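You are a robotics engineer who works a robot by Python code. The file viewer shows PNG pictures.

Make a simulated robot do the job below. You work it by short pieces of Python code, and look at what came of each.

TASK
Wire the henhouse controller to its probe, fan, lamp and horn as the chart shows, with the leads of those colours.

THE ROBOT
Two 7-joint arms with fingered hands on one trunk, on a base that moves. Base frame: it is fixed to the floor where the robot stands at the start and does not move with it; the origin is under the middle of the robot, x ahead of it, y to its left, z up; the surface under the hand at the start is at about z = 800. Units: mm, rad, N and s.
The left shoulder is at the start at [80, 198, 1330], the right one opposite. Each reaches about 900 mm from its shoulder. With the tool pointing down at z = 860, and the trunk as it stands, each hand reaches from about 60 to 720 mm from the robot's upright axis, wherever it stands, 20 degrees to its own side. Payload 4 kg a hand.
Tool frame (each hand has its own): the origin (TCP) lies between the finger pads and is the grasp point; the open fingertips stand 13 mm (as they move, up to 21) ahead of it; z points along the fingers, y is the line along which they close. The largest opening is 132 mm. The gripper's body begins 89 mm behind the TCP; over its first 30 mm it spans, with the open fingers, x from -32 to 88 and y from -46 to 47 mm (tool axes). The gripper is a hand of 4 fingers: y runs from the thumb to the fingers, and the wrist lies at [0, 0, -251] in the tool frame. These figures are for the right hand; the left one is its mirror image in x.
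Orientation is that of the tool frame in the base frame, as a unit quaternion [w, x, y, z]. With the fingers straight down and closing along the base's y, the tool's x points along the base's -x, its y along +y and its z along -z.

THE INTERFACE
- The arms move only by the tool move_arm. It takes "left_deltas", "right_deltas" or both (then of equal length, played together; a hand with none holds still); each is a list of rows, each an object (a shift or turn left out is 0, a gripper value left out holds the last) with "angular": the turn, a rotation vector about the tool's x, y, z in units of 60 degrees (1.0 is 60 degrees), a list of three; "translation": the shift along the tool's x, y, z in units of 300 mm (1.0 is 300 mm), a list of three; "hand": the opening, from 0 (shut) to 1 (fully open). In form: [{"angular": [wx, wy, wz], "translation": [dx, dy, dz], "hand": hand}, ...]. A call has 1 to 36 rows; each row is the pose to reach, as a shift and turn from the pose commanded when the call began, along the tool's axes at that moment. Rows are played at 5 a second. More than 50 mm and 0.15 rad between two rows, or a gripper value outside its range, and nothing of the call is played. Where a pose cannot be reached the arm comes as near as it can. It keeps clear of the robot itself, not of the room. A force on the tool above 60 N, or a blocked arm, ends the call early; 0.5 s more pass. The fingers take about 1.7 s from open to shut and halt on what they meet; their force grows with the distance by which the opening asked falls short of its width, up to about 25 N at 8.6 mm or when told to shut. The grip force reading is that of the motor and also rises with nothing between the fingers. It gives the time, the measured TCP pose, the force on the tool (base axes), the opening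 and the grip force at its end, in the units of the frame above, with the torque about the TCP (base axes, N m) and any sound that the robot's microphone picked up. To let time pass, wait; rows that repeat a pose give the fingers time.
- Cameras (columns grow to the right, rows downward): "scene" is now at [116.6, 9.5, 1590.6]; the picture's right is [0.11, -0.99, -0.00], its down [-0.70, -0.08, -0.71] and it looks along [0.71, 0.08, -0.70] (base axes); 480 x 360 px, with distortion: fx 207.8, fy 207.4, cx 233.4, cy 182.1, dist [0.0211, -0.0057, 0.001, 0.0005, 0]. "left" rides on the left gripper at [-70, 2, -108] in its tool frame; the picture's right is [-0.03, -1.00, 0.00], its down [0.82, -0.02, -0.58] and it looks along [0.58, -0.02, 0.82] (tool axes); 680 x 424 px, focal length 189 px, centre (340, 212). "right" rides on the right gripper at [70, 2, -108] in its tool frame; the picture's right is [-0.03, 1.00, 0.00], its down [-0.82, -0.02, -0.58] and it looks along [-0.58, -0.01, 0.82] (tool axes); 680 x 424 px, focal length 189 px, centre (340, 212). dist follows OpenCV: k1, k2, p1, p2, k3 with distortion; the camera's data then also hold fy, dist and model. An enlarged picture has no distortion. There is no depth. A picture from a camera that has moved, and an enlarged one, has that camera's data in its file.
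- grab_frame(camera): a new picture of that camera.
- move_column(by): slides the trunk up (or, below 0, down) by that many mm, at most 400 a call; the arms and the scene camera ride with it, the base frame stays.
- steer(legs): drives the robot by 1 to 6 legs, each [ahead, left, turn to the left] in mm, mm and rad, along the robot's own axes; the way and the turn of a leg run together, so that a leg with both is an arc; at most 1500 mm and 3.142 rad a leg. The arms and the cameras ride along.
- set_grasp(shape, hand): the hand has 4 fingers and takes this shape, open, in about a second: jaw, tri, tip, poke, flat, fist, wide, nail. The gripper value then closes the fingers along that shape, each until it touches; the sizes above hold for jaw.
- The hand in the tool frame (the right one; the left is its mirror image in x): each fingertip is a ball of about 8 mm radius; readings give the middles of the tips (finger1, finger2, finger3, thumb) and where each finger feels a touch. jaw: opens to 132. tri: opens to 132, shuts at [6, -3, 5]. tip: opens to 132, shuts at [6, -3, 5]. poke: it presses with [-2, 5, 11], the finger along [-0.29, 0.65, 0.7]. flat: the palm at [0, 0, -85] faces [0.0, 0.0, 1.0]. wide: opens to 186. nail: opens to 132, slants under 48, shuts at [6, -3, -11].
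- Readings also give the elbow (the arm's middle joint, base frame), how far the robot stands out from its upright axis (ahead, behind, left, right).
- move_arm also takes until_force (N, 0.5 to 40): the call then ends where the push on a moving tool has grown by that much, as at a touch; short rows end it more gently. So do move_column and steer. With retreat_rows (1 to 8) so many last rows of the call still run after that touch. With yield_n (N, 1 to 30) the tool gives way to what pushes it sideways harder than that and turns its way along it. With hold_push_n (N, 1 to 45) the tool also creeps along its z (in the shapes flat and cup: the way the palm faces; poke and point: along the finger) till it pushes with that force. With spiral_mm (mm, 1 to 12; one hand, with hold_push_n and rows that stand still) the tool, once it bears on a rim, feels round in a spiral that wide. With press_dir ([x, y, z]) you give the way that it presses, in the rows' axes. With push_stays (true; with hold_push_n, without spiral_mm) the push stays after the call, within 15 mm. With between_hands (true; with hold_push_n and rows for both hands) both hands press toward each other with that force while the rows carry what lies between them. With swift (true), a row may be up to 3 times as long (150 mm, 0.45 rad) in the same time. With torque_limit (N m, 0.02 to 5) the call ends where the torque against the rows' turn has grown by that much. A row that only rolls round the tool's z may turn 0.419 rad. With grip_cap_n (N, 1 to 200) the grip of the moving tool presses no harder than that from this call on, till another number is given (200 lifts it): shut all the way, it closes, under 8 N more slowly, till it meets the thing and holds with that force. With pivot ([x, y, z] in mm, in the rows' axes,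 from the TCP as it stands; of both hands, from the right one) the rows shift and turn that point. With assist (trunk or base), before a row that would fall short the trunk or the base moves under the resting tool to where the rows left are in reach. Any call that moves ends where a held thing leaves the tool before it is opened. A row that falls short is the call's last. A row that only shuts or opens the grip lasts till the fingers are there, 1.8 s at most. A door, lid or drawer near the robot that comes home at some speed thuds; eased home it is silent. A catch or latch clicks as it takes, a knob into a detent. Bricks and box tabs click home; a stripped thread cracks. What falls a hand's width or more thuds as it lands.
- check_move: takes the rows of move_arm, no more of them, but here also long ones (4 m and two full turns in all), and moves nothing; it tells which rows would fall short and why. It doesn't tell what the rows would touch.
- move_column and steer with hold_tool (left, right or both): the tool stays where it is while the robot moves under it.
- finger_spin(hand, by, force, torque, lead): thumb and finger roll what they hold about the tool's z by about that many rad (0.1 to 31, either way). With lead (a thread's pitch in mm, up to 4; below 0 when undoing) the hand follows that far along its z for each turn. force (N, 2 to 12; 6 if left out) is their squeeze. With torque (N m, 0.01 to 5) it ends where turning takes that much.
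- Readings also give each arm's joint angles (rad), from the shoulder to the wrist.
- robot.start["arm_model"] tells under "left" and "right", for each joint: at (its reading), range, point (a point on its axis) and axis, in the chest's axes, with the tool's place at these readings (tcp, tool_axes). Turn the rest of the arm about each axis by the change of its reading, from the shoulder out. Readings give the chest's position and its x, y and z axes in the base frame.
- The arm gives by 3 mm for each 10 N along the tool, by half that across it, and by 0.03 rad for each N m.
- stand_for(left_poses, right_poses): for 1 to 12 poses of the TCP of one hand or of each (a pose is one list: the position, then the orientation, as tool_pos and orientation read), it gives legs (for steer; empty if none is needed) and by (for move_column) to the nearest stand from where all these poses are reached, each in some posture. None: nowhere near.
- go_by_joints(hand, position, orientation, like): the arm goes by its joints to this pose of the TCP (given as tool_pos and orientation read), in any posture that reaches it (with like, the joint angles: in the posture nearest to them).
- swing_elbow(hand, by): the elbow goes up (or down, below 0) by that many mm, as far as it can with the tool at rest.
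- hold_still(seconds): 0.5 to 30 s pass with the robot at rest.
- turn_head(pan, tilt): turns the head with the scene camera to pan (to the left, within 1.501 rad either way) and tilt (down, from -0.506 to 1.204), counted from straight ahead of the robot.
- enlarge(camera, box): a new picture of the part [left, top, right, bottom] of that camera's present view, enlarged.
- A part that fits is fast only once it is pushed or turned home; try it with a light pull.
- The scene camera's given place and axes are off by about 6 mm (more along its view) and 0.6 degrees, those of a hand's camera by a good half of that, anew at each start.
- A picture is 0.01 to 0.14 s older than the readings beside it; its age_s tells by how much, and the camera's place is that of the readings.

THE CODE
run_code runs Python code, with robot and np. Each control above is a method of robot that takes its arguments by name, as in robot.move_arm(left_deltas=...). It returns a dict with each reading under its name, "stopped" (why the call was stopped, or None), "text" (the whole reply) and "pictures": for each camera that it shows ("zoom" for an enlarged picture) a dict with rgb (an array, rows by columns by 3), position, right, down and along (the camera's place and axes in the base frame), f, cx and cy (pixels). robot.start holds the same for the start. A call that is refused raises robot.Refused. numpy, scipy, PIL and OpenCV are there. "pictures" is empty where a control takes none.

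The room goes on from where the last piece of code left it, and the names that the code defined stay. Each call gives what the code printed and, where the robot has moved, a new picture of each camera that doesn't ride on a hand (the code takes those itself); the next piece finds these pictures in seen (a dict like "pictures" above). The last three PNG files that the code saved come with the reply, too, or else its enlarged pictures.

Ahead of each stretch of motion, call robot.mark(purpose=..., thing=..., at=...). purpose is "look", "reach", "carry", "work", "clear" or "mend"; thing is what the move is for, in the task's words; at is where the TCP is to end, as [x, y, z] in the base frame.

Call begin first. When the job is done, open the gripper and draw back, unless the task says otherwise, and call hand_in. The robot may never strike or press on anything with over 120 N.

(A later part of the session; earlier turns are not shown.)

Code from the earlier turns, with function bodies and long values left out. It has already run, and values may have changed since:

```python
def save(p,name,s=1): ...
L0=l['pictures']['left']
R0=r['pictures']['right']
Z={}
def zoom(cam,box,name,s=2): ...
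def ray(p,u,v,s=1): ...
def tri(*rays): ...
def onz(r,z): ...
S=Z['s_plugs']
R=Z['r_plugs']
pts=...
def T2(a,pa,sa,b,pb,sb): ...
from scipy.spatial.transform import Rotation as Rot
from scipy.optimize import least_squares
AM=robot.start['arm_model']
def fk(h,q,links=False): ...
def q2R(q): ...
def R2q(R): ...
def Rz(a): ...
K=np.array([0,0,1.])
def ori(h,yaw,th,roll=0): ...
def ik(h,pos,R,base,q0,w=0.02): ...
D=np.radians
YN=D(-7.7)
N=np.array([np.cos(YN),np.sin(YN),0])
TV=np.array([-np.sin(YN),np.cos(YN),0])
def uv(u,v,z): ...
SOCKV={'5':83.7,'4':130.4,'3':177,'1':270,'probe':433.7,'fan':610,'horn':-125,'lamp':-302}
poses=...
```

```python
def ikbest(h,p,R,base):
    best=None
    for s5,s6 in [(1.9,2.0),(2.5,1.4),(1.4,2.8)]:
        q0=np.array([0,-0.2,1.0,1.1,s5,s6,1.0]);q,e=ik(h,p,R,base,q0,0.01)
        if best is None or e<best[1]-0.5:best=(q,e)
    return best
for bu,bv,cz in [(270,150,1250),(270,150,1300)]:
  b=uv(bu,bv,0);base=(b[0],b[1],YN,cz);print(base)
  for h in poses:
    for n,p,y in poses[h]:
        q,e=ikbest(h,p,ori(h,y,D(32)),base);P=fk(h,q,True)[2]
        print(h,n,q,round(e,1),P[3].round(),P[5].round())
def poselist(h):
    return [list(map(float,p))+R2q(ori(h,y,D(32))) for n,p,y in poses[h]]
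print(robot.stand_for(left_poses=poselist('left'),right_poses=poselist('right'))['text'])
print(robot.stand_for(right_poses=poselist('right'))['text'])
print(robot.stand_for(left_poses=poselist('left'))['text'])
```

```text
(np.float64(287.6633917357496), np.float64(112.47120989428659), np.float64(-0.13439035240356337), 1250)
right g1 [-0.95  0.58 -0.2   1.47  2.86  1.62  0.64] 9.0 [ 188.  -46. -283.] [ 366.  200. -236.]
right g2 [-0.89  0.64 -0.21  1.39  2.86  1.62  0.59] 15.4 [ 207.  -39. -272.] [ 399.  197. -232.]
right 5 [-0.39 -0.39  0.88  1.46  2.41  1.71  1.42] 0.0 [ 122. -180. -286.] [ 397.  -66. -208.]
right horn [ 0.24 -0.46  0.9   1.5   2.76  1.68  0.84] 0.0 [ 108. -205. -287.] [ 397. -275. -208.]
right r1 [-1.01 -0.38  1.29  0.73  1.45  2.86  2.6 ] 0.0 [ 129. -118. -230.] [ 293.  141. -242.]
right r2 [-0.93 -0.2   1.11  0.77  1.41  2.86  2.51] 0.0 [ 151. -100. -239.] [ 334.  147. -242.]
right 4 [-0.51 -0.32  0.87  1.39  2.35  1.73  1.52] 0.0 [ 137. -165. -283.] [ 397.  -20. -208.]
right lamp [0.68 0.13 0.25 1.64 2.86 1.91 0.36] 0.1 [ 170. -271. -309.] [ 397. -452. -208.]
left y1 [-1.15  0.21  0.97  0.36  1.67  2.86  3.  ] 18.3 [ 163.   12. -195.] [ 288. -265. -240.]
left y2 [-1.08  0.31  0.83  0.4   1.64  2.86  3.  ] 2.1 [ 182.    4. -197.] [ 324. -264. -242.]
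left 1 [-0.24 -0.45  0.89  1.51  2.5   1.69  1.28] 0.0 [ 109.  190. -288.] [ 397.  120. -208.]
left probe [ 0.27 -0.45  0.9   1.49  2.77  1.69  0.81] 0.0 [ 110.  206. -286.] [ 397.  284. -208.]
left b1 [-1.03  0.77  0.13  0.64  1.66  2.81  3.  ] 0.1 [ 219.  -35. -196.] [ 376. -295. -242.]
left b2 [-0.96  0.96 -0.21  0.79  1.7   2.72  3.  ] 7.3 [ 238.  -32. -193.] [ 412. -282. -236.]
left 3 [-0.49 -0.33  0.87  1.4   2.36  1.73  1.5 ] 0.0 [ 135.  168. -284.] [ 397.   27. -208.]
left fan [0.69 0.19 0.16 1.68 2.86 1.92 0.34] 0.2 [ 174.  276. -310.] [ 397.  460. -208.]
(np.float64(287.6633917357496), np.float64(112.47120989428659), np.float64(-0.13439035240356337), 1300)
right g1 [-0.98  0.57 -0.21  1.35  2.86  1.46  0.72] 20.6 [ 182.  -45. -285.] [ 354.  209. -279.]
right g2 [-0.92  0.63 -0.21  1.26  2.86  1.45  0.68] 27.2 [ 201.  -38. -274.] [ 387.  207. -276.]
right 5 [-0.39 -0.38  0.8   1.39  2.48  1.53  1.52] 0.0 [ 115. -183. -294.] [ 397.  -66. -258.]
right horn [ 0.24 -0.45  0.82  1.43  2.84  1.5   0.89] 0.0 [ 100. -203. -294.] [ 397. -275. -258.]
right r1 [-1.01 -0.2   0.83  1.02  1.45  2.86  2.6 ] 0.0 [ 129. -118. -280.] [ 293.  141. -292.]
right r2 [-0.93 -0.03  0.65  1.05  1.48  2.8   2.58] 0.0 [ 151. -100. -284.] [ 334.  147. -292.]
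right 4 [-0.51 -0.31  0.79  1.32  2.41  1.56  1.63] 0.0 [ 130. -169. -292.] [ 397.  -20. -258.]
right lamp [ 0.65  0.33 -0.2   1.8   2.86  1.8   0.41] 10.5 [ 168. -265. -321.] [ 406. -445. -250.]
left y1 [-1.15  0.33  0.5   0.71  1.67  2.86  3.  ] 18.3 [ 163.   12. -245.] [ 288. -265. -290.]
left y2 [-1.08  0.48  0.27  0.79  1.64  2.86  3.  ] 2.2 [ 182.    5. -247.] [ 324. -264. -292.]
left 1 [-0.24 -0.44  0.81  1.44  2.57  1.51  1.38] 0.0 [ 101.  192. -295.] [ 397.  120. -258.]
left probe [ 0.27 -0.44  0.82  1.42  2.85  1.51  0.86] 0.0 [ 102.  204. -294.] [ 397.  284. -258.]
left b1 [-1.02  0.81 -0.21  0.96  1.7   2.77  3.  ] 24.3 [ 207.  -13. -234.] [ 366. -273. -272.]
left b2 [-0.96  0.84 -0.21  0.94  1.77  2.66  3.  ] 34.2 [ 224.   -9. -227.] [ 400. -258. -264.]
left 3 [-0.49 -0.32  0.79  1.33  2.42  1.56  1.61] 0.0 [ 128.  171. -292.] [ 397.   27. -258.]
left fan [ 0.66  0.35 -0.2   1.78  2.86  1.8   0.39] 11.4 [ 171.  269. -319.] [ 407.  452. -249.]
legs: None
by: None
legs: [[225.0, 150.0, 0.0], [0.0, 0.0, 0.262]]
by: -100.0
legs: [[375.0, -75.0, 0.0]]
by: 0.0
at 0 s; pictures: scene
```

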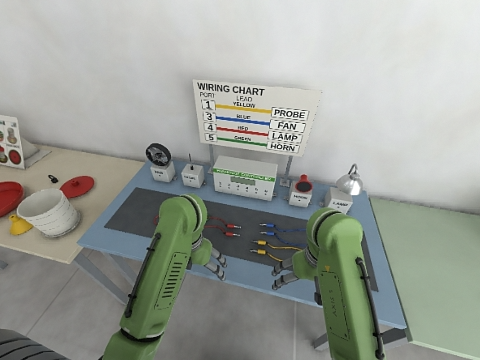

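```python
rg=np.array(AM['right']['range'])
allp=[('g1',[723,381,795],D(73),0),('g2',[760,368,795],D(73),0),('r1',[597,80,795],D(-90),0),('r2',[638,80,795],D(-90),0),('y1',[531,-60,795],D(90),0),('b2',[662,-97,795],D(90),0)]
for n in ['5','3','1','probe']: allp.append((n,uv(805,SOCKV[n],829),YN,0))
for ro in (0,-20): allp.append(('horn%d'%ro,uv(805,-125,829),YN,ro))
for ro in (0,-20,-35): allp.append(('lamp%d'%ro,uv(805,-302,829),YN,ro))
for ro in (0,25,40): allp.append(('fan%d'%ro,uv(805,610,829),YN,ro))
for bu,bv,hd,cz in [(290,260,0,1230),(290,380,0,1230)]:
  b=uv(bu,bv,0);base=(b[0],b[1],YN+D(hd),cz);print(bu,bv,hd,cz)
  for n,p,y,ro in allp:
        q,e=ikbest('right',p,ori('right',y,D(32),D(ro)),base);P=fk('right',q,True)[2]
        print(n,q,round(e,1),P[3].round(),P[5].round())
```

```text
290 260 0 1230
g1 [-0.8   0.1   0.21  1.7   2.86  1.86  0.43] 0.1 [ 149. -126. -317.] [ 354.   83. -222.]
g2 [-0.72  0.36 -0.18  1.83  2.86  1.9   0.35] 2.7 [ 172. -115. -316.] [ 391.   78. -220.]
r1 [-0.87 -0.87  1.45  1.14  1.38  2.86  2.43] 0.0 [  74. -203. -229.] [ 273.   31. -222.]
r2 [-0.78 -0.68  1.33  1.1   1.35  2.86  2.33] 0.0 [  97. -180. -242.] [ 314.   37. -222.]
y1 [ 0.78 -1.15  1.6   1.18  2.22  2.86 -2.11] 0.1 [  45. -164. -204.] [ 262. -380. -222.]
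b2 [ 0.57 -0.58  1.62  0.56  2.58  2.53 -1.62] 0.0 [ 139. -235. -194.] [ 397. -399. -222.]
5 [-0.07 -0.53  0.92  1.62  2.56  1.75  1.09] 0.0 [  91. -197. -286.] [ 382. -176. -188.]
3 [-0.36 -0.46  0.92  1.55  2.4   1.79  1.34] 0.0 [ 109. -186. -285.] [ 382.  -83. -188.]
1 [-0.6  -0.31  0.9   1.39  2.26  1.83  1.54] 0.0 [ 140. -156. -279.] [ 382.   10. -188.]
probe [-0.89  0.15  0.72  1.    2.14  1.82  1.83] 0.0 [ 191.  -60. -246.] [ 382.  174. -188.]
horn0 [ 0.55 -0.36  0.94  1.41  2.86  1.81  0.5 ] 0.0 [ 132. -230. -278.] [ 382. -385. -188.]
horn-20 [ 0.36 -0.48  0.94  1.51  2.59  1.57  0.64] 0.0 [ 105. -207. -284.] [ 382. -312. -201.]
lamp0 [ 0.87  0.57 -0.2   1.66  2.86  2.02  0.14] 5.3 [ 199. -338. -285.] [ 386. -559. -183.]
lamp-20 [ 0.77 -0.11  0.84  1.18  2.86  1.52  0.26] 0.0 [ 166. -281. -268.] [ 382. -489. -201.]
lamp-35 [ 0.67 -0.24  0.85  1.26  2.74  1.25  0.37] 0.0 [ 146. -251. -280.] [ 382. -440. -226.]
fan0 [-1.06  1.27 -0.21  0.33  2.23  1.35  2.41] 4.3 [237.  87. -99.] [ 380.  344. -188.]
fan25 [-0.99  0.52  0.42  0.76  2.51  1.26  2.39] 0.0 [ 212.    4. -214.] [ 382.  260. -208.]
fan40 [-0.94  0.33  0.49  0.89  2.74  1.01  2.49] 0.0 [ 199.  -34. -246.] [ 382.  213. -238.]
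290 380 0 1230
g1 [-0.53 -0.01 -0.    2.08  2.86  2.07  0.12] 0.3 [ 108. -181. -336.] [ 354.  -37. -222.]
g2 [-0.46  0.16 -0.16  2.07  2.86  2.11  0.04] 1.6 [ 136. -170. -333.] [ 392.  -43. -220.]
r1 [-0.51 -0.86  0.93  1.79  1.41  2.7   2.15] 0.0 [   9. -237. -274.] [ 273.  -89. -222.]
r2 [-0.45 -0.73  0.95  1.66  1.43  2.67  2.12] 0.0 [  43. -215. -281.] [ 314.  -83. -222.]
y1 [ 1.03 -0.74  1.66  0.67  2.09  2.86 -2.39] 12.3 [ 101. -234. -197.] [ 260. -495. -228.]
b2 [ 0.79 -0.12  1.51  0.1   2.5   2.51 -1.87] 0.0 [ 185. -305. -162.] [ 397. -519. -222.]
5 [ 0.32 -0.49  0.94  1.56  2.76  1.77  0.73] 0.0 [ 104. -206. -284.] [ 382. -296. -188.]
3 [ 0.02 -0.54  0.93  1.62  2.61  1.75  1.01] 0.0 [  91. -198. -286.] [ 382. -203. -188.]
1 [-0.28 -0.49  0.92  1.58  2.44  1.77  1.28] 0.0 [ 102. -191. -285.] [ 382. -110. -188.]
probe [-0.69 -0.21  0.88  1.3   2.21  1.85  1.62] 0.0 [ 155. -135. -273.] [ 382.   54. -188.]
horn0 [0.79 0.23 0.22 1.6  2.86 2.01 0.22] 0.1 [ 181. -301. -298.] [ 382. -505. -188.]
horn-20 [ 0.66 -0.26  0.9   1.3   2.79  1.54  0.36] 0.0 [ 146. -250. -276.] [ 382. -432. -201.]
lamp0 [ 0.96  0.88 -0.21  1.18  2.86  1.87  0.07] 29.4 [ 230. -412. -216.] [ 404. -660. -166.]
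lamp-20 [ 0.91  0.67 -0.2   1.45  2.86  1.6   0.11] 11.4 [ 210. -365. -265.] [ 393. -601. -193.]
lamp-35 [ 0.87  0.51 -0.16  1.56  2.86  1.31  0.15] 2.2 [ 191. -329. -292.] [ 384. -558. -225.]
fan0 [-0.95  0.37  0.59  0.84  2.14  1.77  1.95] 0.0 [ 205.  -19. -223.] [ 382.  230. -188.]
fan25 [-0.84  0.06  0.69  1.12  2.57  1.42  2.14] 0.0 [ 180.  -85. -265.] [ 382.  140. -208.]
fan40 [-0.76 -0.06  0.68  1.22  2.86  1.14  2.23] 0.0 [ 163. -117. -284.] [ 382.   93. -238.]
at 0 s; pictures: none, as the robot has not moved
```

```python
m=AM['right'];PT=np.array(m['point']);AX=np.array(m['axis']);AX/=np.linalg.norm(AX,axis=1)[:,None];AT=np.array(m['at'])
er=PT[5]-PT[1];er[2]=0;er/=np.linalg.norm(er);az0=np.arctan2(er[1],er[0])
pl=lambda p: complex((p-PT[1])@er,(p-PT[1])[2])
c1,c2,c3=pl(PT[2]),pl(PT[3])-pl(PT[2]),pl(PT[5])-pl(PT[3])
l1,l2,l3=abs(c1),abs(c2),abs(c3);a1,a2,a3=np.angle([c1,c2,c3])
TA0=np.array(m['tool_axes']).T;WL=np.linalg.norm(np.array(m['tcp'])-PT[5])
wrap=lambda a:(a+np.pi)%(2*np.pi)-np.pi
PS=np.radians(np.arange(-60,70,2.))
def rotv(ax,ang,v):
    ang=np.asarray(ang)[...,None];return v*np.cos(ang)+np.cross(ax,v)*np.sin(ang)+ax*(v@ax)[...,None]*(1-np.cos(ang))
def angab(ax,a,b):
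    a=a-(a@ax)[...,None]*ax;b=b-(b@ax)[...,None]*ax;return np.arctan2(np.cross(a,b)@ax,(a*b).sum(-1))
def aik(pos,R,base):
    bx,by,bh,cz=base;B=Rz(bh);p=B.T@(np.array(pos)-[bx,by,cz]);R=B.T@R
    W=p-WL*R[:,2]-PT[1];az=np.arctan2(W[1],W[0]);w=complex(np.hypot(W[0],W[1]),W[2])
    E=w-l3*np.exp(1j*PS);c=(abs(E)**2-l1*l1-l2*l2)/(2*l1*l2);out=[]
    for sg in (1,-1):
        be=sg*np.arccos(np.clip(c,-1,1));b1=np.angle(E)-np.angle(l1+l2*np.exp(1j*be));b2=b1+be
        q=np.zeros((len(PS),7));q[:,0]=AT[0]-(az-az0);q[:,1]=AT[1]+wrap(b1-a1);q[:,2]=wrap(AT[2]+be-wrap(a2-a1));q[:,3]=wrap(AT[3]+wrap(PS-b2)-wrap(a3-a2))
        Rr=Rz(-(az-az0))@R
        zt=rotv(AX[1],-(PS-a3),np.tile(Rr[:,2],(len(PS),1)));xt=rotv(AX[1],-(PS-a3),np.tile(Rr[:,0],(len(PS),1)))
        z0=TA0[:,2];k=(AX[4]@AX[5])*(AX[5]@z0);cc=(zt@AX[4]-k)/np.sqrt((1-(AX[4]@AX[5])**2)*(1-(AX[5]@z0)**2))
        ph=angab(AX[5],z0,AX[4]);d6=wrap(AT[5]+ph)+np.arccos(np.clip(cc,-1,1))-AT[5]
        z1=rotv(AX[5],d6,np.tile(z0,(len(PS),1)));d5=angab(AX[4],z1,zt)
        x1=rotv(AX[5],-d6,rotv(AX[4],-d5,xt));d7=angab(AX[6],np.tile(TA0[:,0],(len(PS),1)),x1)
        q[:,4]=AT[4]+d5;q[:,5]=AT[5]+d6;q[:,6]=wrap(AT[6]+d7)
        mg=np.minimum(q-rg[:,0],rg[:,1]-q).min(1);mg[(abs(c)>1)|(abs(cc)>1)]=-1
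        i=mg.argmax();out.append((mg[i],q[i]))
    return max(out,key=lambda t:t[0])
b=uv(290,260,0);base=(b[0],b[1],YN,1230)
mg,q=aik(uv(805,83,829),ori('right',YN,D(32)),base);print(mg,q,fk('right',q)[0],l1,l2,l3,WL)
res=[]
groups={'g':[0,1],'r':[2,3],'y':[4],'b':[5],'ports':[6,7,8],'probe':[9],'horn':[10,11],'lamp':[12,13,14],'fan':[15,16,17]}
for bu in (230,260,290,320):
 for bv in (100,160,220,260,300,380):
  for cz in (1180,1230,1280):
    b=uv(bu,bv,0);base=(b[0],b[1],YN,cz)
    M=np.array([aik(p,ori('right',y,D(32),D(ro)),base)[0] for n,p,y,ro in allp])
    print(bu,bv,cz,' '.join('%5.2f'%x for x in M))
print('           ',' '.join('%5s'%a[0][-5:] for a in allp))
```

```text
00  0.30  0.08
230 220 1230 -0.05 -0.11  0.16  0.23  0.16  0.25  0.44  0.56  0.63  0.65  0.14  0.45 -0.05  0.14  0.30 -1.00 -1.00  0.04
230 220 1280 -0.16 -0.19  0.31  0.32  0.27  0.25  0.33  0.47  0.55  0.60  0.05  0.36 -0.14  0.07  0.25 -1.00 -1.00  0.03
230 260 1180  0.05  0.01 -0.04  0.08 -0.19  0.13  0.49  0.61  0.72  0.74  0.22  0.48 -0.01  0.16  0.30 -1.00  0.31  0.07
230 260 1230 -0.05 -0.08  0.17  0.25  0.07  0.27  0.38  0.50  0.61  0.66  0.11  0.37 -0.10  0.08  0.22 -1.00  0.26  0.03
230 260 1280 -0.15 -0.19  0.32  0.39  0.29  0.27  0.27  0.41  0.52  0.59 -0.00  0.29 -0.19  0.01  0.17 -1.00  0.24 -0.02
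230 300 1180  0.06  0.03  0.03  0.13 -0.27  0.12  0.43  0.57  0.69  0.75  0.17  0.39 -0.07  0.11  0.21  0.44  0.31  0.05
230 300 1230 -0.04 -0.07  0.24  0.28  0.00  0.29  0.32  0.46  0.57  0.66  0.06  0.30 -0.15  0.03  0.15 -1.00  0.26 -0.00
230 300 1280 -0.15 -0.18  0.41  0.42  0.22  0.29  0.21  0.35  0.47  0.59 -0.03  0.23 -0.24 -0.05  0.10 -1.00  0.22 -0.06
230 380 1180  0.08  0.05  0.23  0.27 -0.21  0.13  0.33  0.45  0.60  0.73  0.08  0.26 -0.21 -0.03  0.06  0.72  0.30 -0.00
230 380 1230 -0.03 -0.06  0.36  0.42  0.03  0.23  0.22  0.34  0.48  0.64 -0.02  0.18 -0.31 -0.11  0.00  0.65  0.24 -0.07
230 380 1280 -0.15 -0.17  0.47  0.56  0.23  0.31  0.10  0.23  0.37  0.56 -0.11  0.09 -1.00 -0.20 -0.05  0.59  0.18 -0.13
260 100 1180 -0.01 -0.05  0.04  0.12  0.12  0.21  0.70  0.77  0.79  0.42  0.45  0.77  0.23  0.43  0.61 -1.00 -1.00 -1.00
260 100 1230 -0.09 -0.13  0.15  0.20  0.19  0.21  0.62  0.69  0.72 -1.00  0.33  0.67  0.09  0.34  0.54 -1.00 -1.00 -1.00
260 100 1280 -0.17 -0.23  0.15  0.20  0.15  0.21  0.53  0.61  0.64 -1.00  0.21  0.60 -0.00  0.25  0.49 -1.00 -1.00 -1.00
260 160 1180  0.03 -0.01 -0.12  0.03 -0.04  0.16  0.67  0.73  0.78  0.73  0.37  0.66  0.14  0.34  0.48 -1.00 -1.00  0.16
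260 160 1230 -0.06 -0.10  0.14  0.22  0.13  0.24  0.55  0.64  0.71  0.65  0.22  0.57  0.03  0.23  0.40 -1.00 -1.00 -1.00
260 160 1280 -0.13 -0.18  0.20  0.22  0.24  0.24  0.44  0.55  0.62  0.56  0.13  0.48 -0.06  0.15  0.36 -1.00 -1.00 -1.00
260 220 1180  0.08  0.03 -0.10 -0.03 -0.11  0.05  0.56  0.69  0.75  0.78  0.31  0.54  0.06  0.22  0.35 -1.00  0.35  0.14
260 220 1230 -0.04 -0.08  0.10  0.17  0.08  0.25  0.45  0.58  0.68  0.70  0.16  0.44 -0.04  0.14  0.28 -1.00  0.32  0.10
260 220 1280 -0.12 -0.16  0.25  0.31  0.23  0.26  0.36  0.49  0.60  0.63  0.04  0.37 -0.12  0.06  0.22 -1.00 -1.00  0.10
260 260 1180  0.08  0.04 -0.06 -0.02 -0.20  0.03  0.53  0.66  0.73  0.79  0.24  0.49  0.03  0.16  0.28 -1.00  0.37  0.14
260 260 1230 -0.01 -0.05  0.16  0.19  0.03  0.23  0.41  0.54  0.66  0.72  0.13  0.37 -0.07  0.08  0.20 -1.00  0.32  0.08
260 260 1280 -0.12 -0.16  0.31  0.33  0.22  0.26  0.29  0.43  0.54  0.65  0.01  0.28 -0.15  0.00  0.15 -1.00  0.29  0.04
260 300 1180  0.10  0.06  0.02  0.04 -0.28  0.04  0.46  0.59  0.71  0.79  0.19  0.40 -0.03  0.11  0.21  0.59  0.36  0.12
260 300 1230 -0.03 -0.06  0.22  0.25 -0.01  0.23  0.34  0.47  0.60  0.71  0.07  0.30 -0.12  0.02  0.13  0.45  0.31  0.05
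260 300 1280 -0.12 -0.15  0.36  0.41  0.21  0.30  0.22  0.38  0.51  0.63 -0.04  0.21 -0.20 -0.05  0.07 -1.00  0.27  0.01
260 380 1180  0.11  0.08  0.15  0.22 -0.33  0.09  0.35  0.48  0.61  0.75  0.10  0.27 -0.17 -0.03  0.06  0.76  0.35  0.05
260 380 1230 -0.03 -0.03  0.29  0.35 -0.06  0.22  0.21  0.36  0.49  0.69 -0.01  0.18 -0.25 -0.11 -0.00  0.69  0.28 -0.02
260 380 1280 -0.12 -0.15  0.43  0.49  0.18  0.34  0.11  0.25  0.40  0.60 -0.10  0.08 -0.37 -0.18 -0.08  0.63  0.23 -0.08
290 100 1180  0.03 -0.02 -0.04  0.07  0.08  0.22  0.73  0.78  0.82  0.54  0.45  0.75  0.25  0.44  0.59 -1.00 -1.00 -1.00
290 100 1230 -0.05 -0.10  0.09  0.17  0.21  0.22  0.66  0.75  0.77  0.41  0.32  0.68  0.10  0.32  0.53 -1.00 -1.00 -1.00
290 100 1280 -0.13 -0.17  0.09  0.17  0.12  0.22  0.55  0.66  0.69 -1.00  0.21  0.61 -0.02  0.24  0.47 -1.00 -1.00 -1.00
290 160 1180  0.07  0.02 -0.17 -0.08 -0.10  0.11  0.65  0.75  0.79  0.78  0.38  0.63  0.16  0.35  0.47 -1.00 -1.00  0.22
290 160 1230 -0.02 -0.06  0.06  0.16  0.06  0.22  0.57  0.69  0.76  0.72  0.24  0.56  0.05  0.23  0.39 -1.00 -1.00  0.20
290 160 1280 -0.10 -0.14  0.16  0.20  0.24  0.22  0.47  0.60  0.67  0.62  0.12  0.49 -0.07  0.13  0.33 -1.00 -1.00 -1.00
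290 220 1180  0.12  0.07 -0.20 -0.08 -0.26 -0.01  0.57  0.71  0.77  0.83  0.29  0.52  0.09  0.22  0.33 -1.00  0.40  0.20
290 220 1230 -0.00 -0.05  0.08  0.12 -0.03  0.20  0.47  0.63  0.71  0.76  0.17  0.43 -0.02  0.13  0.25 -1.00  0.37  0.16
290 220 1280 -0.09 -0.13  0.21  0.26  0.16  0.25  0.37  0.52  0.62  0.69  0.05  0.35 -0.11  0.05  0.20 -1.00  0.35  0.15
290 260 1180  0.12  0.08 -0.14 -0.05 -0.24 -0.05  0.52  0.65  0.74  0.82  0.26  0.47  0.05  0.16  0.25  0.39  0.41  0.19
290 260 1230 -0.00 -0.04  0.08  0.16 -0.02  0.16  0.41  0.56  0.68  0.75  0.11  0.37 -0.05  0.07  0.18 -1.00  0.36  0.15
290 260 1280 -0.09 -0.13  0.26  0.31  0.15  0.29  0.29  0.46  0.59  0.69  0.02  0.27 -0.14 -0.01  0.11 -1.00  0.33  0.10
290 300 1180  0.11  0.09 -0.04  0.02 -0.35 -0.05  0.46  0.60  0.71  0.81  0.21  0.40 -0.00  0.11  0.17  0.66  0.42  0.17
290 300 1230  0.00 -0.03  0.13  0.23 -0.08  0.15  0.34  0.48  0.65  0.76  0.09  0.28 -0.10  0.02  0.11  0.58  0.37  0.11
290 300 1280 -0.11 -0.12  0.28  0.37  0.15  0.30  0.22  0.39  0.53  0.68 -0.03  0.20 -0.19 -0.06  0.05  0.40  0.31  0.07
290 380 1180  0.11  0.11  0.06  0.16 -0.37  0.03  0.38  0.48  0.62  0.77  0.12  0.27 -0.13 -0.01  0.05  0.82  0.40  0.10
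290 380 1230 -0.00 -0.03  0.23  0.30 -0.11  0.23  0.22  0.36  0.51  0.72  0.01  0.15 -0.21 -0.09 -0.02  0.75  0.33  0.04
290 380 1280 -0.12 -0.12  0.37  0.43  0.13  0.32  0.10  0.24  0.41  0.63 -0.08  0.07 -0.31 -0.19 -0.10  0.68  0.28 -0.03
320 100 1180  0.07  0.04 -0.14 -0.01  0.04  0.21  0.73  0.74  0.81  0.65  0.44  0.64  0.24  0.41  0.55 -1.00 -1.00 -1.00
320 100 1230 -0.01 -0.06  0.07  0.11  0.21  0.21  0.67  0.78  0.80  0.57  0.32  0.66  0.12  0.32  0.51 -1.00 -1.00 -1.00
320 100 1280 -0.09 -0.14  0.07  0.11  0.10  0.21  0.58  0.69  0.72  0.40  0.20  0.62 -0.01  0.22  0.45 -1.00 -1.00 -1.00
320 160 1180  0.11  0.06 -0.27 -0.14 -0.21  0.09  0.68  0.74  0.76  0.82  0.37  0.62  0.19  0.32  0.43 -1.00  0.36  0.27
320 160 1230  0.02 -0.03 -0.01  0.08  0.03  0.25  0.59  0.73  0.80  0.77  0.22  0.54  0.07  0.20  0.35 -1.00 -1.00  0.22
320 160 1280 -0.06 -0.11  0.09  0.18  0.22  0.25  0.50  0.63  0.70  0.70  0.10  0.47 -0.06  0.12  0.29 -1.00 -1.00 -0.10
320 220 1180  0.13  0.11 -0.28 -0.19 -0.39 -0.05  0.56  0.71  0.75  0.84  0.32  0.51  0.11  0.22  0.31 -1.00  0.45  0.26
320 220 1230  0.04 -0.01 -0.01  0.09 -0.11  0.16  0.47  0.63  0.78  0.79  0.16  0.41  0.00  0.13  0.22 -1.00  0.41  0.22
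320 220 1280 -0.07 -0.10  0.18  0.21  0.09  0.27  0.38  0.56  0.68  0.73  0.03  0.34 -0.09  0.02  0.15 -1.00  0.38  0.21
320 260 1180  0.14  0.12 -0.20 -0.14 -0.36 -0.10  0.50  0.67  0.75  0.80  0.29  0.45  0.08  0.16  0.23  0.54  0.46  0.25
320 260 1230  0.04 -0.01  0.07  0.10 -0.10  0.11  0.39  0.58  0.72  0.81  0.13  0.35 -0.03  0.07  0.14  0.41  0.41  0.20
320 260 1280 -0.07 -0.09  0.21  0.27  0.07  0.31  0.30  0.48  0.62  0.72  0.00  0.25 -0.12 -0.03  0.08 -1.00  0.38  0.16
320 300 1180  0.15  0.10 -0.14 -0.05 -0.40 -0.12  0.46  0.58  0.74  0.79  0.23  0.37  0.02  0.10  0.15  0.74  0.48  0.23
320 300 1230  0.02 -0.00  0.06  0.16 -0.07  0.08  0.34  0.50  0.65  0.82  0.08  0.28 -0.08  0.02  0.08  0.65  0.42  0.17
320 300 1280 -0.07 -0.11  0.21  0.31  0.13  0.30  0.22  0.41  0.58  0.73 -0.02  0.18 -0.17 -0.08  0.00  0.58  0.36  0.13
320 380 1180  0.15  0.11 -0.05  0.06 -0.46 -0.04  0.37  0.46  0.61  0.76  0.15  0.26 -0.10 -0.01  0.03  0.85  0.46  0.16
320 380 1230  0.00 -0.00  0.13  0.23 -0.14  0.14  0.21  0.36  0.52  0.78  0.03  0.14 -0.19 -0.09 -0.04  0.80  0.39  0.10
320 380 1280 -0.11 -0.12  0.31  0.37  0.08  0.34  0.09  0.24  0.43  0.68 -0.09  0.04 -0.27 -0.19 -0.13  0.72  0.33  0.03
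               g1    g2    r1    r2    y1    b2     5     3     1 probe horn0 rn-20 lamp0 mp-20 mp-35  fan0 fan25 fan40
at 0 s; pictures: none, as the robot has not moved
```

```python
robot.mark(purpose='reach',thing='green lead',at=[723,381,800])
r=robot.set_grasp(shape='tip',hand='right');print(r['text'])
p=robot.grab_frame(camera='right')['pictures']['right'];save(p,'r.png',1.5)
zoom('left',[560,150,680,300],'l_hand',1.5)
zoom('scene',[255,235,335,295],'s_hand',2)
```

```text
t: 0.9
left_tool_pos: [364.4, 135.4, 986.4]
left_orientation: [-0.001, 0.0, 1.0, 0.0]
left_ft_force: [-0.1, 0.0, 0.6]
left_wrist_torque: [0.03, 0.01, -0.01]
left_width: 131.9
left_gripper_force: 0.1
left_shape: jaw
left_fingertips: [[-18.0, 73.7, 5.5], [18.0, 73.8, 4.9], [18.0, -74.0, 5.1], [-17.7, -74.2, 4.6]]
left_joint angles: [-0.215, -0.937, 1.658, 1.332, 1.874, 2.831, -2.623]
left_elbow: [85.1, 195.6, 1129.6]
right_tool_pos: [355.4, -157.4, 986.2]
right_orientation: [-0.001, 0.0, 1.0, 0.0]
right_ft_force: [0.1, -0.4, -0.2]
right_wrist_torque: [0.01, 0.01, 0.01]
right_width: 132.0
right_gripper_force: 0.1
right_shape: tip
right_fingertips: [[18.6, 74.5, 5.0], [-17.7, 73.8, 5.1], [-17.8, -74.4, 4.4], [18.2, -73.9, 4.7]]
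right_joint angles: [-0.147, -0.991, 1.649, 1.4, 1.854, 2.854, 0.429]
right_elbow: [70.3, -199.0, 1125.9]
trunk travel left (down, up): [-740.0, 100.0]
robot x, y, heading: [0.9, 2.0, -0.002]
stands out: [459.0, 275.0, 290.0, 278.0]
chest position: [1.6, -0.5, 1330.6]
chest axes: [[1.0, 0.0, -0.0008], [0.0, 1.0, 0.0], [0.0008, 0.0, 1.0]]
head pan, tilt: [0.11, 0.778]
l_hand (424, 680, 3) 533.5 -281.1 175.3
s_hand (358, 480, 3) 1249.0 -127.7 -316.2
at 1 s; pictures: scene, r.png, l_hand.png, s_hand.png
```

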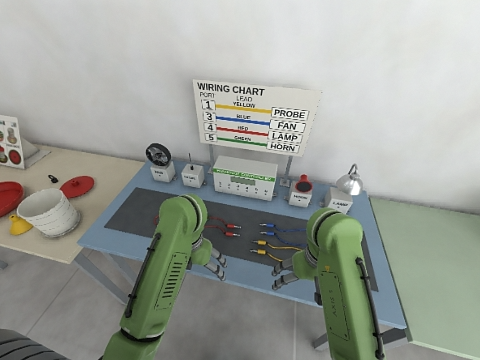

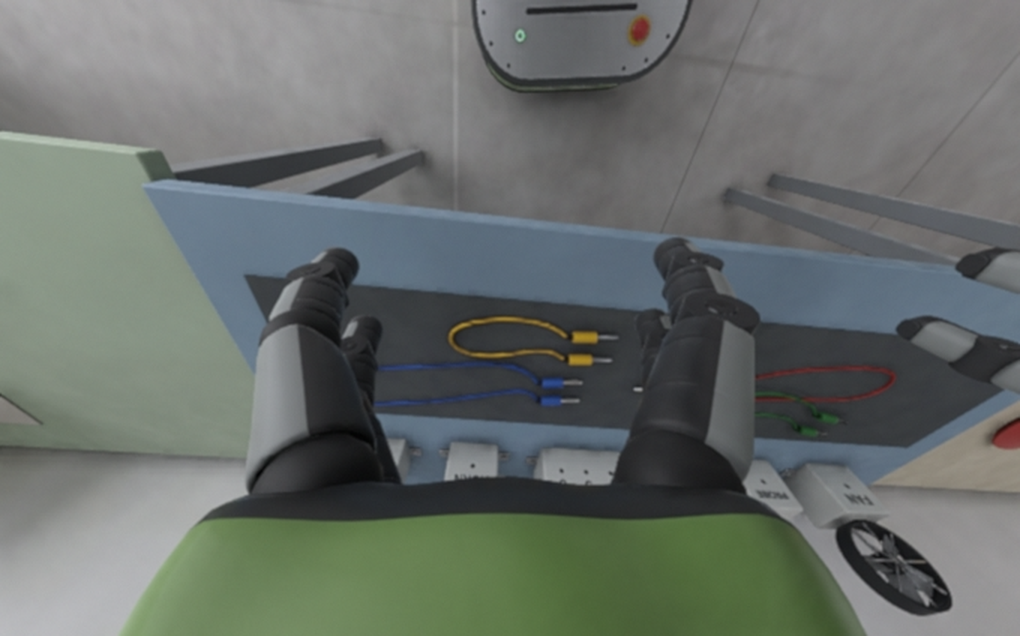

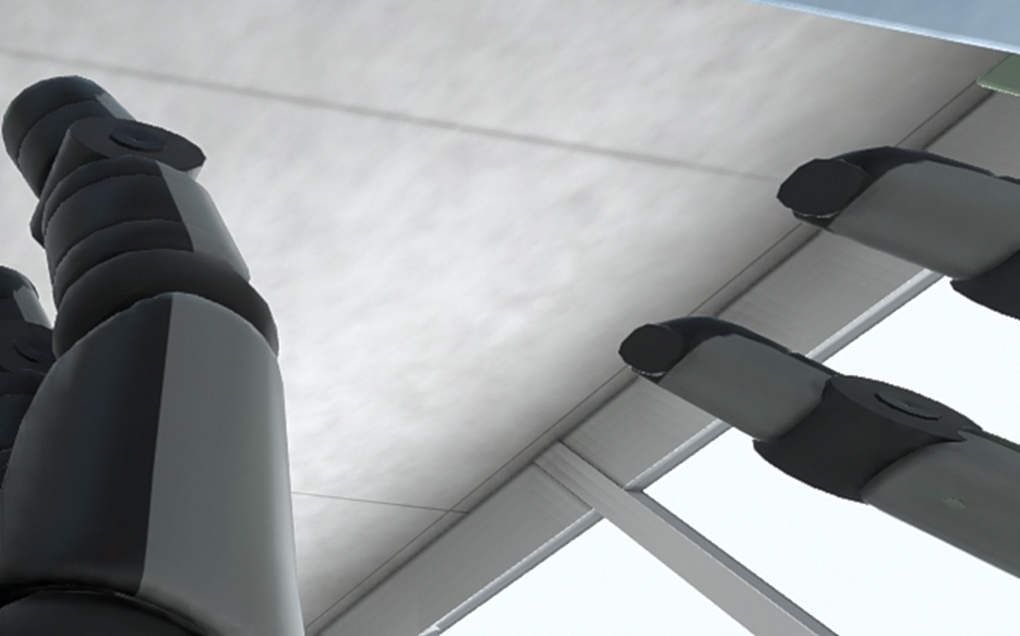

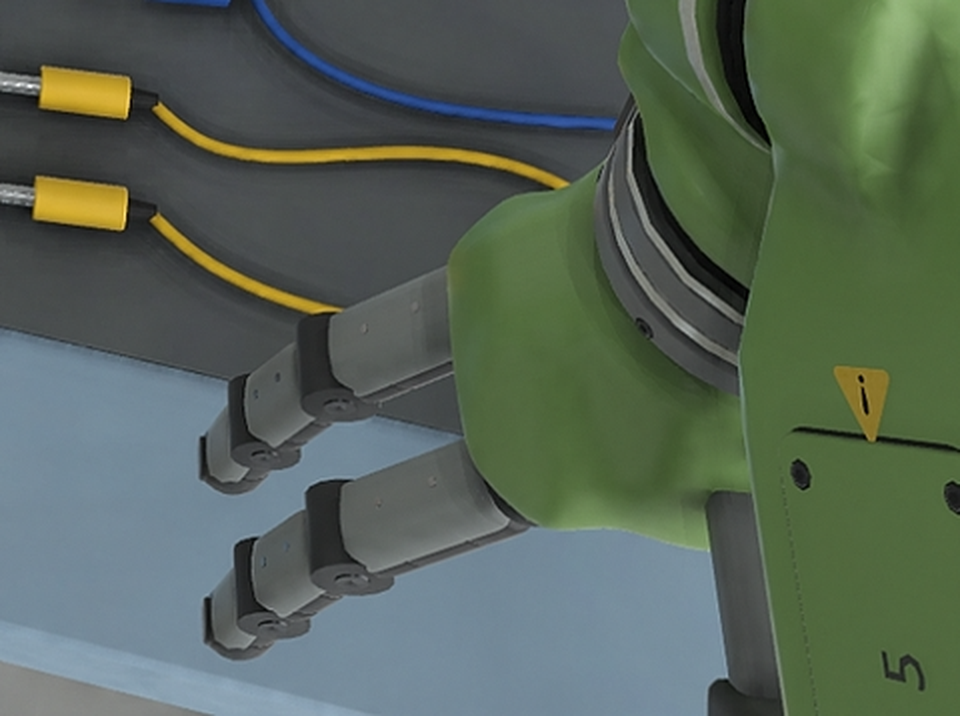

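```python
ST=r
CMD={h:(np.array(ST[h+'_tool_pos']),q2R(ST[h+'_orientation'])) for h in ('left','right')}
def proj(p,X):
    d=np.asarray(X)-p['position'];z=d@np.array(p['along'])
    return np.stack([p['cx']+p['f']*(d@np.array(p['right']))/z,p['cy']+p.get('fy',p['f'])*(d@np.array(p['down']))/z],-1)
def handcam(h,pos,R):
    P0=L0 if h=='left' else R0;p0=np.array(robot.start[h+'_tool_pos']);Ra=q2R(robot.start[h+'_orientation']);M=R@Ra.T
    return dict(position=pos+M@(P0['position']-p0),right=M@P0['right'],down=M@P0['down'],along=M@P0['along'],f=188.7,cx=340,cy=212)
def rows(p0,R0_,path):
    out=[]
    for p,R,hd in path:
        d={'translation':[float(x) for x in R0_.T@(p-p0)/300],'angular':[float(x) for x in Rot.from_matrix(R0_.T@R).as_rotvec()/(np.pi/3)]}
        if hd is not None:d['hand']=float(hd)
        out.append(d)
    return out
def slerp(Ra,Rb,s): return Ra@Rot.from_rotvec(Rot.from_matrix(Ra.T@Rb).as_rotvec()*s).as_matrix()
def ease(n): t=np.arange(1,n+1)/n; return 0.5*t+0.5*(3*t*t-2*t**3)
for az,th,ro in [(-10,55,60),(-10,55,-60),(-10,55,90),(-10,55,-90),(0,55,-90)]:
    Rl=ori('right',D(az),D(th))@Rz(D(ro));pl_=np.array([340,510,1330-210.])
    c=handcam('left',pl_,Rl)
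    print(az,th,ro,c['position'].round(),[proj(c,[545,v,829+100]).round().tolist() for v in (230,40,-146,-355)])
    print(robot.check_move(left_deltas=rows(*CMD['left'],[(CMD['left'][0]+(pl_-CMD['left'][0])*s,slerp(CMD['left'][1],Rl,s),None) for s in ease(14)]))['text'])
```

```text
-10 55 60 [ 263.  463. 1213.] [[434.0, -31.0], [548.0, -273.0], [799.0, -802.0], [2227.0, -3822.0]]
left hand would fall short: row 5, 6, 7, 8, 9, 10, 11, 12, 13, 14 (row 5: the arm would meet the robot's body; short by 22.0 mm and 0.087 rad; another posture of the arm reaches the last pose; with assist the robot looks for a place from which the rows are in reach)
left fingertips at the last pose, as now bent (base frame): [[387.0, 524.0, 1178.0], [382.0, 556.0, 1163.0], [297.0, 496.0, 1058.0], [302.0, 463.0, 1072.0]]
-10 55 -60 [ 282.  583. 1209.] [[378.0, 208.0], [403.0, 242.0], [421.0, 266.0], [435.0, 285.0]]
left hand would fall short: row 4, 5, 6, 7, 8, 9, 10, 11, 12, 13, 14 (row 4: the arm would meet the robot's body; short by 27.0 mm and 0.087 rad; another posture of the arm reaches the last pose; with assist the robot looks for a place from which the rows are in reach)
left fingertips at the last pose, as now bent (base frame): [[320.0, 567.0, 1072.0], [305.0, 538.0, 1058.0], [364.0, 452.0, 1163.0], [380.0, 481.0, 1178.0]]
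-10 55 90 [ 241.  456. 1184.] [[354.0, -80.0], [344.0, -434.0], [314.0, -1554.0], [612.0, 9493.0]]
left hand would fall short: row 5, 6, 7, 8, 9, 10, 11, 12, 13, 14 (row 5: joint 2, 7 at its end (1 is at the shoulder); short by 26.0 mm and 0.122 rad; another posture of the arm reaches the last pose; with assist the robot looks for a place from which the rows are in reach)
left fingertips at the last pose, as now bent (base frame): [[381.0, 485.0, 1178.0], [387.0, 520.0, 1178.0], [304.0, 535.0, 1057.0], [297.0, 499.0, 1057.0]]
-10 55 -90 [ 263.  595. 1180.] [[333.0, 215.0], [338.0, 254.0], [342.0, 280.0], [345.0, 300.0]]
left hand would fall short: row 3, 4, 5, 6, 7, 8, 9, 10, 11, 12, 13, 14 (row 3: the arm would meet the robot's body; short by 3.0 mm and 0.017 rad; another posture of the arm reaches the last pose; with assist the robot looks for a place from which the rows are in reach)
left fingertips at the last pose, as now bent (base frame): [[304.0, 535.0, 1057.0], [297.0, 499.0, 1057.0], [381.0, 485.0, 1178.0], [387.0, 520.0, 1178.0]]
0 55 -90 [ 250.  580. 1180.] [[323.0, 235.0], [325.0, 277.0], [326.0, 307.0], [327.0, 331.0]]
left hand would fall short: row 4, 5, 6, 7, 8, 9, 10, 11, 12, 13, 14 (row 4: the arm would meet the robot's body; short by 32.0 mm and 0.14 rad; another posture of the arm reaches the last pose; with assist the robot looks for a place from which the rows are in reach)
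left fingertips at the last pose, as now bent (base frame): [[300.0, 528.0, 1057.0], [300.0, 492.0, 1057.0], [385.0, 492.0, 1178.0], [385.0, 528.0, 1178.0]]
at 1 s; pictures: scene
```

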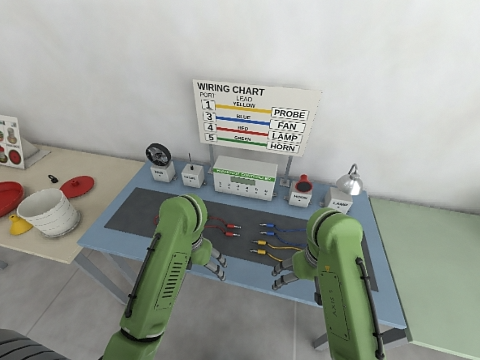

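```python
def arcpath(h,p0,Ra,p1,Rb,n,st,bulge=0):
    ch=np.array(st['chest position']);CA=np.array(st['chest axes']).T
    sh=ch+CA@np.array([79,198 if h=='left' else -198,0])
    w0=p0-WL*Ra[:,2]-sh;w1=p1-WL*Rb[:,2]-sh;out=[]
    a0,a1_=np.arctan2(w0[1],w0[0]),np.arctan2(w1[1],w1[0]);r0,r1=np.hypot(*w0[:2]),np.hypot(*w1[:2])
    for s in ease(n):
        R=slerp(Ra,Rb,s);a=a0+wrap(a1_-a0)*s;rr=r0+(r1-r0)*s+bulge*np.sin(np.pi*s)
        out.append((sh+np.array([rr*np.cos(a),rr*np.sin(a),w0[2]+(w1[2]-w0[2])*s])+WL*R[:,2],R,None))
    return out
def steps(p0,Ra,path):
    a=[(p0,Ra,0)]+path
    return max(np.linalg.norm(a[i+1][0]-a[i][0]) for i in range(len(path))),max(Rot.from_matrix(a[i][1].T@a[i+1][1]).magnitude() for i in range(len(path)))
Rl=ori('right',D(-10),D(55))@Rz(D(-90));pl_=np.array([350,520,1110.])
pathL=arcpath('left',*CMD['left'],pl_,Rl,16,ST,20);print(steps(*CMD['left'],pathL))
print(robot.check_move(left_deltas=rows(*CMD['left'],pathL))['text'])
```

```text
(np.float64(37.939925253875245), 0.12836858256843495)
left hand would fall short: row 14, 15, 16 (row 14: joint 5, 6 at its end (1 is at the shoulder); short by 18.0 mm and 0.07 rad; another posture of the arm reaches the last pose; with assist the robot looks for a place from which the rows are in reach)
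left fingertips at the last pose, as now bent (base frame): [[314.0, 545.0, 1047.0], [308.0, 509.0, 1047.0], [391.0, 495.0, 1168.0], [397.0, 530.0, 1168.0]]
at 1 s; pictures: scene
```

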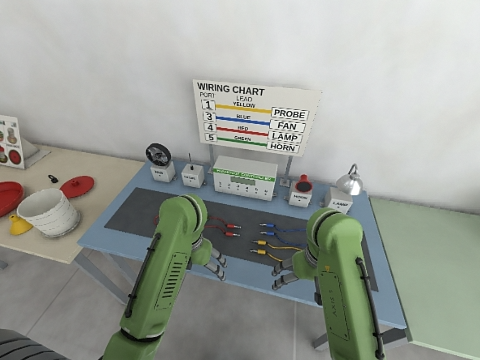

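```python
for az,th,pp in [(0,55,[375,535,1100.]),(-3,50,[360,520,1080.]),(0,55,[390,510,1090.])]:
    Rl=ori('right',D(az),D(th))@Rz(D(-85));pl_=np.array(pp)
    pathL=arcpath('left',*CMD['left'],pl_,Rl,16,ST,20);print(steps(*CMD['left'],pathL))
    c=handcam('left',pl_,Rl)
    print(c['position'].round(),[proj(c,[545,v,829+120]).round().tolist() for v in (230,40,-146,-355)])
    print(robot.check_move(left_deltas=rows(*CMD['left'],pathL))['text'])
```

```text
(np.float64(38.36677504001843), 0.13370934987648894)
[ 288.  605. 1165.] [[337.0, 256.0], [341.0, 296.0], [344.0, 324.0], [347.0, 347.0]]
left hand would fall short: row 13, 14, 15, 16 (row 13: joint 5 at its end (1 is at the shoulder); short by 32.0 mm and 0.105 rad; another posture of the arm reaches the last pose; with assist the robot looks for a place from which the rows are in reach)
left fingertips at the last pose, as now bent (base frame): [[336.0, 560.0, 1038.0], [334.0, 524.0, 1036.0], [419.0, 511.0, 1157.0], [420.0, 547.0, 1159.0]]
(np.float64(36.524942754593965), 0.12741037783373488)
[ 283.  594. 1153.] [[358.0, 245.0], [360.0, 286.0], [362.0, 313.0], [363.0, 335.0]]
left hand would fall short: row 15, 16 (row 15: joint 5 at its end (1 is at the shoulder); short by 17.0 mm and 0.052 rad; another posture of the arm reaches the last pose; with assist the robot looks for a place from which the rows are in reach)
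left fingertips at the last pose, as now bent (base frame): [[317.0, 547.0, 1022.0], [313.0, 511.0, 1020.0], [407.0, 493.0, 1133.0], [411.0, 529.0, 1135.0]]
(np.float64(35.59679478702615), 0.13370934987648894)
[ 303.  580. 1155.] [[336.0, 254.0], [341.0, 297.0], [344.0, 326.0], [346.0, 349.0]]
left hand would fall short: row 12, 13, 14, 15, 16 (row 12: joint 5 at its end (1 is at the shoulder); short by 5.0 mm and 0.017 rad; another posture of the arm reaches the last pose; with assist the robot looks for a place from which the rows are in reach)
left fingertips at the last pose, as now bent (base frame): [[351.0, 535.0, 1029.0], [349.0, 499.0, 1026.0], [434.0, 486.0, 1147.0], [435.0, 522.0, 1150.0]]
at 1 s; pictures: scene
```

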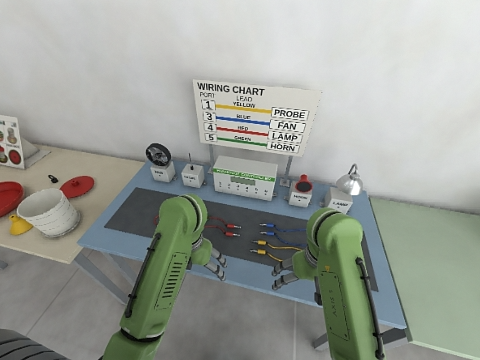

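```python
def freeL(uvp):
    u,v=uvp
    if not(10<u<670 and 10<v<414):return False
    if v>310 and abs(u-350)<170+(v-310)*0.75:return False
    if v>150 and (172<u<285 or 412<u<520):return False
    return True
MIR=np.diag([1,-1,1.])
def aikL(p,R,base): return aik(MIR@p,MIR@R@np.diag([-1,1,1.]),(base[0],-base[1],-base[2],base[3]))
out=[]
for az in (-20,0,20,40,60):
 for th in (25,35,45,55):
  for ro in range(-180,1,15):
    Rl=ori('right',D(az),D(th))@Rz(D(ro));W=np.array([150,530,1250.]);pl_=W+WL*Rl[:,2]
    c=handcam('left',pl_,Rl)
    vis=[freeL(proj(c,[545,v,829+120])) and (np.array([545,v,949])-c['position'])@c['along']>0 for v in (230,200,40,-50,-100,-146,-355,-420)]
    mg,q=aikL(pl_,Rl,(0,0,0,1330))
    if sum(vis)>=7 and mg>0.03: out.append((sum(vis),round(mg,2),az,th,ro,round(Rot.from_matrix(CMD['left'][1].T@Rl).magnitude(),2),pl_.round(),q.round(2)))
for o in sorted(out,key=lambda o:(-o[0],o[5]))[:25]:print(o)
```

```text
(np.int64(8), np.float64(0.17), 20, 25, -30, 0.97, array([ 250.,  566., 1022.]), array([ 1.36, -0.52,  1.4 ,  1.3 ,  2.58,  2.46, -2.83]))
(np.int64(8), np.float64(0.22), 20, 35, -30, 1.06, array([ 286.,  579., 1044.]), array([ 1.36, -0.15,  0.81,  1.74,  2.64,  2.59, -2.78]))
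at 1 s; pictures: none, as the robot has not moved
```

```python
import cv2
def sray(p,u,v):
    Km=np.array([[p['f'],0,p['cx']],[0,p['fy'],p['cy']],[0,0,1]]);x,y=cv2.undistortPoints(np.array([[[u,v]]],float),Km,np.array(p['dist']))[0,0]
    d=p['along']+p['right']*x+p['down']*y;return np.array(p['position']),d/np.linalg.norm(d)
S0=robot.start['pictures']['scene']
for n,(u,v),z in [('lid',(94,182),785),('bowl base',(80,220),785),('bowl rim',(62,195),900),('bench FL',(79,243),785),('bench BL',(146,162),785),('bench FR',(406,328),785),('bench BR',(367,195),785),('beige front',(52,268),770)]:
    x=onz(sray(S0,u,v),z);print(n,x.round(),round(x@N),round(x@TV))
def onface(r,uu=820.6): o,d=r;return o+d*(uu-o@N)/(d@N)
def B(x): return np.array([x@N,x@TV,x[2]]).round(1)
for n,zz,p in [('1','s_ctrl',(183,432)),('2','s_ctrl',(288,451)),('3','s_ctrl',(395,469)),('4','s_ctrl',(503,488)),('5','s_ctrl',(613,508)),('6','s_ctrl',(724,527)),('ctrl top','s_ctrl',(840,328)),('horn','s_right',(238,479)),('lamp','s_right',(699,562)),('lamp top','s_right',(866,500)),('probe','s_left',(601,547)),('fan','s_left',(237,483)),('horn c','s_right',(292,317)),('shade cap','s_right',(897,185))]:
    print(n,B(onface(ray(Z[zz],*p,2))))
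# things on top: intersect with the plane v = socket v
def onv(r,vv): o,d=r;return o+d*(vv-o@TV)/(d@TV)
print('horn mouth',B(onv(ray(Z['s_right'],292,317,2),-125)),'cap',B(onv(ray(Z['s_right'],897,185,2),-302)),'fan hub',B(onv(ray(Z['s_left'],205,259,2),610)))
zoom('scene',[320,150,380,220],'s_lamp',2)
```

```text
lid [845. 860. 785.] 722 966
bowl base [602. 777. 785.] 493 851
bowl rim [649. 830. 900.] 532 909
bench FL [493. 707. 785.] 393 767
bench BL [1044.  649.  785.] 947 783
bench FR [ 330. -520.  785.] 397 -471
bench BR [ 910. -595.  785.] 982 -467
beige front [388. 756. 770.] 283 801
1 [820.6 272.2 826.1]
2 [820.6 225.4 826.1]
3 [820.6 178.6 826.9]
4 [820.6 132.  827.3]
5 [820.6  85.2 827.2]
6 [820.6  38.9 827.8]
ctrl top [820.6   8.  948. ]
horn [ 820.6 -123.6  828.9]
lamp [ 820.6 -298.6  829.1]
lamp top [ 820.6 -340.8  878.7]
probe [820.6 435.9 825.7]
fan [820.6 613.4 824.4]
horn c [ 820.6 -123.2  922.1]
shade cap [ 820.6 -294.7 1028. ]
horn mouth [ 829.3 -125.   913.8] cap [ 836.8 -302.  1015.1] fan hub [843.1 610.  936. ]
s_lamp (358, 480, 3) 1067.9 -354.4 164.5
at 1 s; pictures: s_lamp.png
```

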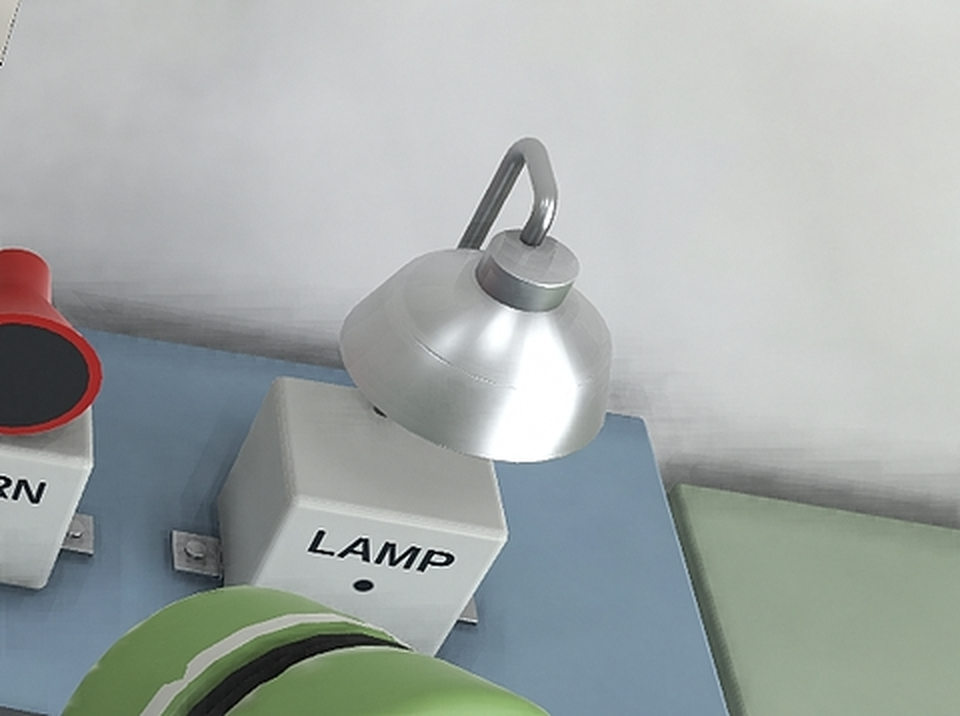

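```python
out=[]
for wa in (55,62,70,78):
 for wr in (300,340):
  for wz in (1250,1290,1330):
   for az in (-20,-10,0,15):
    for th in (35,45,55,65):
     for ro in (-105,-90,-75,-60,-45,-30):
      Rl=ori('right',D(az),D(th))@Rz(D(ro));W=np.array([79+wr*np.cos(D(wa)),198+wr*np.sin(D(wa)),wz]);pl_=W+WL*Rl[:,2]
      if pl_[2]<1110 or pl_[0]>440: continue
      c=handcam('left',pl_,Rl)
      vis=[freeL(proj(c,[545,v,829+120])) and (np.array([545,v,949])-c['position'])@c['along']>0 for v in (230,200,40,-50,-100,-146,-355,-420)]
      if sum(vis)<6: continue
      mg,q=aikL(pl_,Rl,(0,0,0,1330))
      if mg>0.05: out.append((int(sum(vis)),round(float(mg),2),az,th,ro,wa,wr,wz,pl_.round(),q.round(2)))
for o in sorted(out,key=lambda o:(-o[0],-o[1]))[:20]:print(o)
```

```text
(8, 0.09, -10, 45, -75, 55, 300, 1330, array([ 426.,  413., 1152.]), array([ 0.96, -0.25,  1.12,  1.72,  2.73,  2.77, -2.03]))
(8, 0.08, -10, 45, -75, 62, 300, 1290, array([ 395.,  432., 1112.]), array([ 1.08, -0.24,  0.94,  1.83,  2.77,  2.78, -2.15]))
(8, 0.08, -10, 45, -105, 62, 300, 1330, array([ 395.,  432., 1152.]), array([ 1.08, -0.37,  1.3 ,  1.6 ,  2.77,  2.78, -1.62]))
(8, 0.08, -10, 45, -90, 62, 300, 1330, array([ 395.,  432., 1152.]), array([ 1.08, -0.37,  1.3 ,  1.6 ,  2.77,  2.78, -1.88]))
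(8, 0.08, -10, 45, -75, 62, 300, 1330, array([ 395.,  432., 1152.]), array([ 1.08, -0.37,  1.3 ,  1.6 ,  2.77,  2.78, -2.15]))
(8, 0.07, -20, 45, -105, 55, 300, 1290, array([ 418.,  383., 1112.]), array([ 0.96, -0.31,  1.04,  1.76,  2.79,  2.78, -1.68]))
(8, 0.07, -20, 45, -90, 55, 300, 1290, array([ 418.,  383., 1112.]), array([ 0.96, -0.31,  1.04,  1.76,  2.79,  2.78, -1.94]))
(8, 0.07, -20, 45, -105, 55, 300, 1330, array([ 418.,  383., 1152.]), array([ 0.96, -0.43,  1.38,  1.54,  2.79,  2.78, -1.68]))
(8, 0.07, -20, 45, -90, 55, 300, 1330, array([ 418.,  383., 1152.]), array([ 0.96, -0.43,  1.38,  1.54,  2.79,  2.78, -1.94]))
(8, 0.07, -20, 45, -75, 55, 300, 1330, array([ 418.,  383., 1152.]), array([ 0.96, -0.43,  1.38,  1.54,  2.79,  2.78, -2.2 ]))
(7, 0.09, -10, 45, -75, 55, 300, 1290, array([ 426.,  413., 1112.]), array([ 0.96, -0.1 ,  0.72,  1.97,  2.73,  2.77, -2.03]))
(7, 0.09, -10, 45, -105, 55, 300, 1330, array([ 426.,  413., 1152.]), array([ 0.96, -0.25,  1.12,  1.72,  2.73,  2.77, -1.51]))
(7, 0.09, -10, 45, -90, 55, 300, 1330, array([ 426.,  413., 1152.]), array([ 0.96, -0.25,  1.12,  1.72,  2.73,  2.77, -1.77]))
(7, 0.08, -10, 45, -105, 62, 300, 1290, array([ 395.,  432., 1112.]), array([ 1.08, -0.24,  0.94,  1.83,  2.77,  2.78, -1.62]))
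(7, 0.08, -10, 45, -90, 62, 300, 1290, array([ 395.,  432., 1112.]), array([ 1.08, -0.24,  0.94,  1.83,  2.77,  2.78, -1.88]))
(7, 0.08, -10, 45, -105, 62, 340, 1330, array([ 414.,  467., 1152.]), array([ 1.08, -0.15,  1.14,  1.54,  2.77,  2.78, -1.62]))
(7, 0.08, -10, 45, -90, 62, 340, 1330, array([ 414.,  467., 1152.]), array([ 1.08, -0.15,  1.14,  1.54,  2.77,  2.78, -1.88]))
(7, 0.08, -10, 45, -75, 62, 340, 1330, array([ 414.,  467., 1152.]), array([ 1.08, -0.15,  1.14,  1.54,  2.77,  2.78, -2.15]))
(7, 0.07, -20, 45, -75, 55, 300, 1290, array([ 418.,  383., 1112.]), array([ 0.96, -0.31,  1.04,  1.76,  2.79,  2.78, -2.2 ]))
(6, 0.25, 15, 35, -30, 70, 340, 1330, array([ 335.,  555., 1124.]), array([ 1.22, -0.32,  1.41,  1.34,  2.6 ,  2.62, -2.76]))
at 1 s; pictures: none, as the robot has not moved
```

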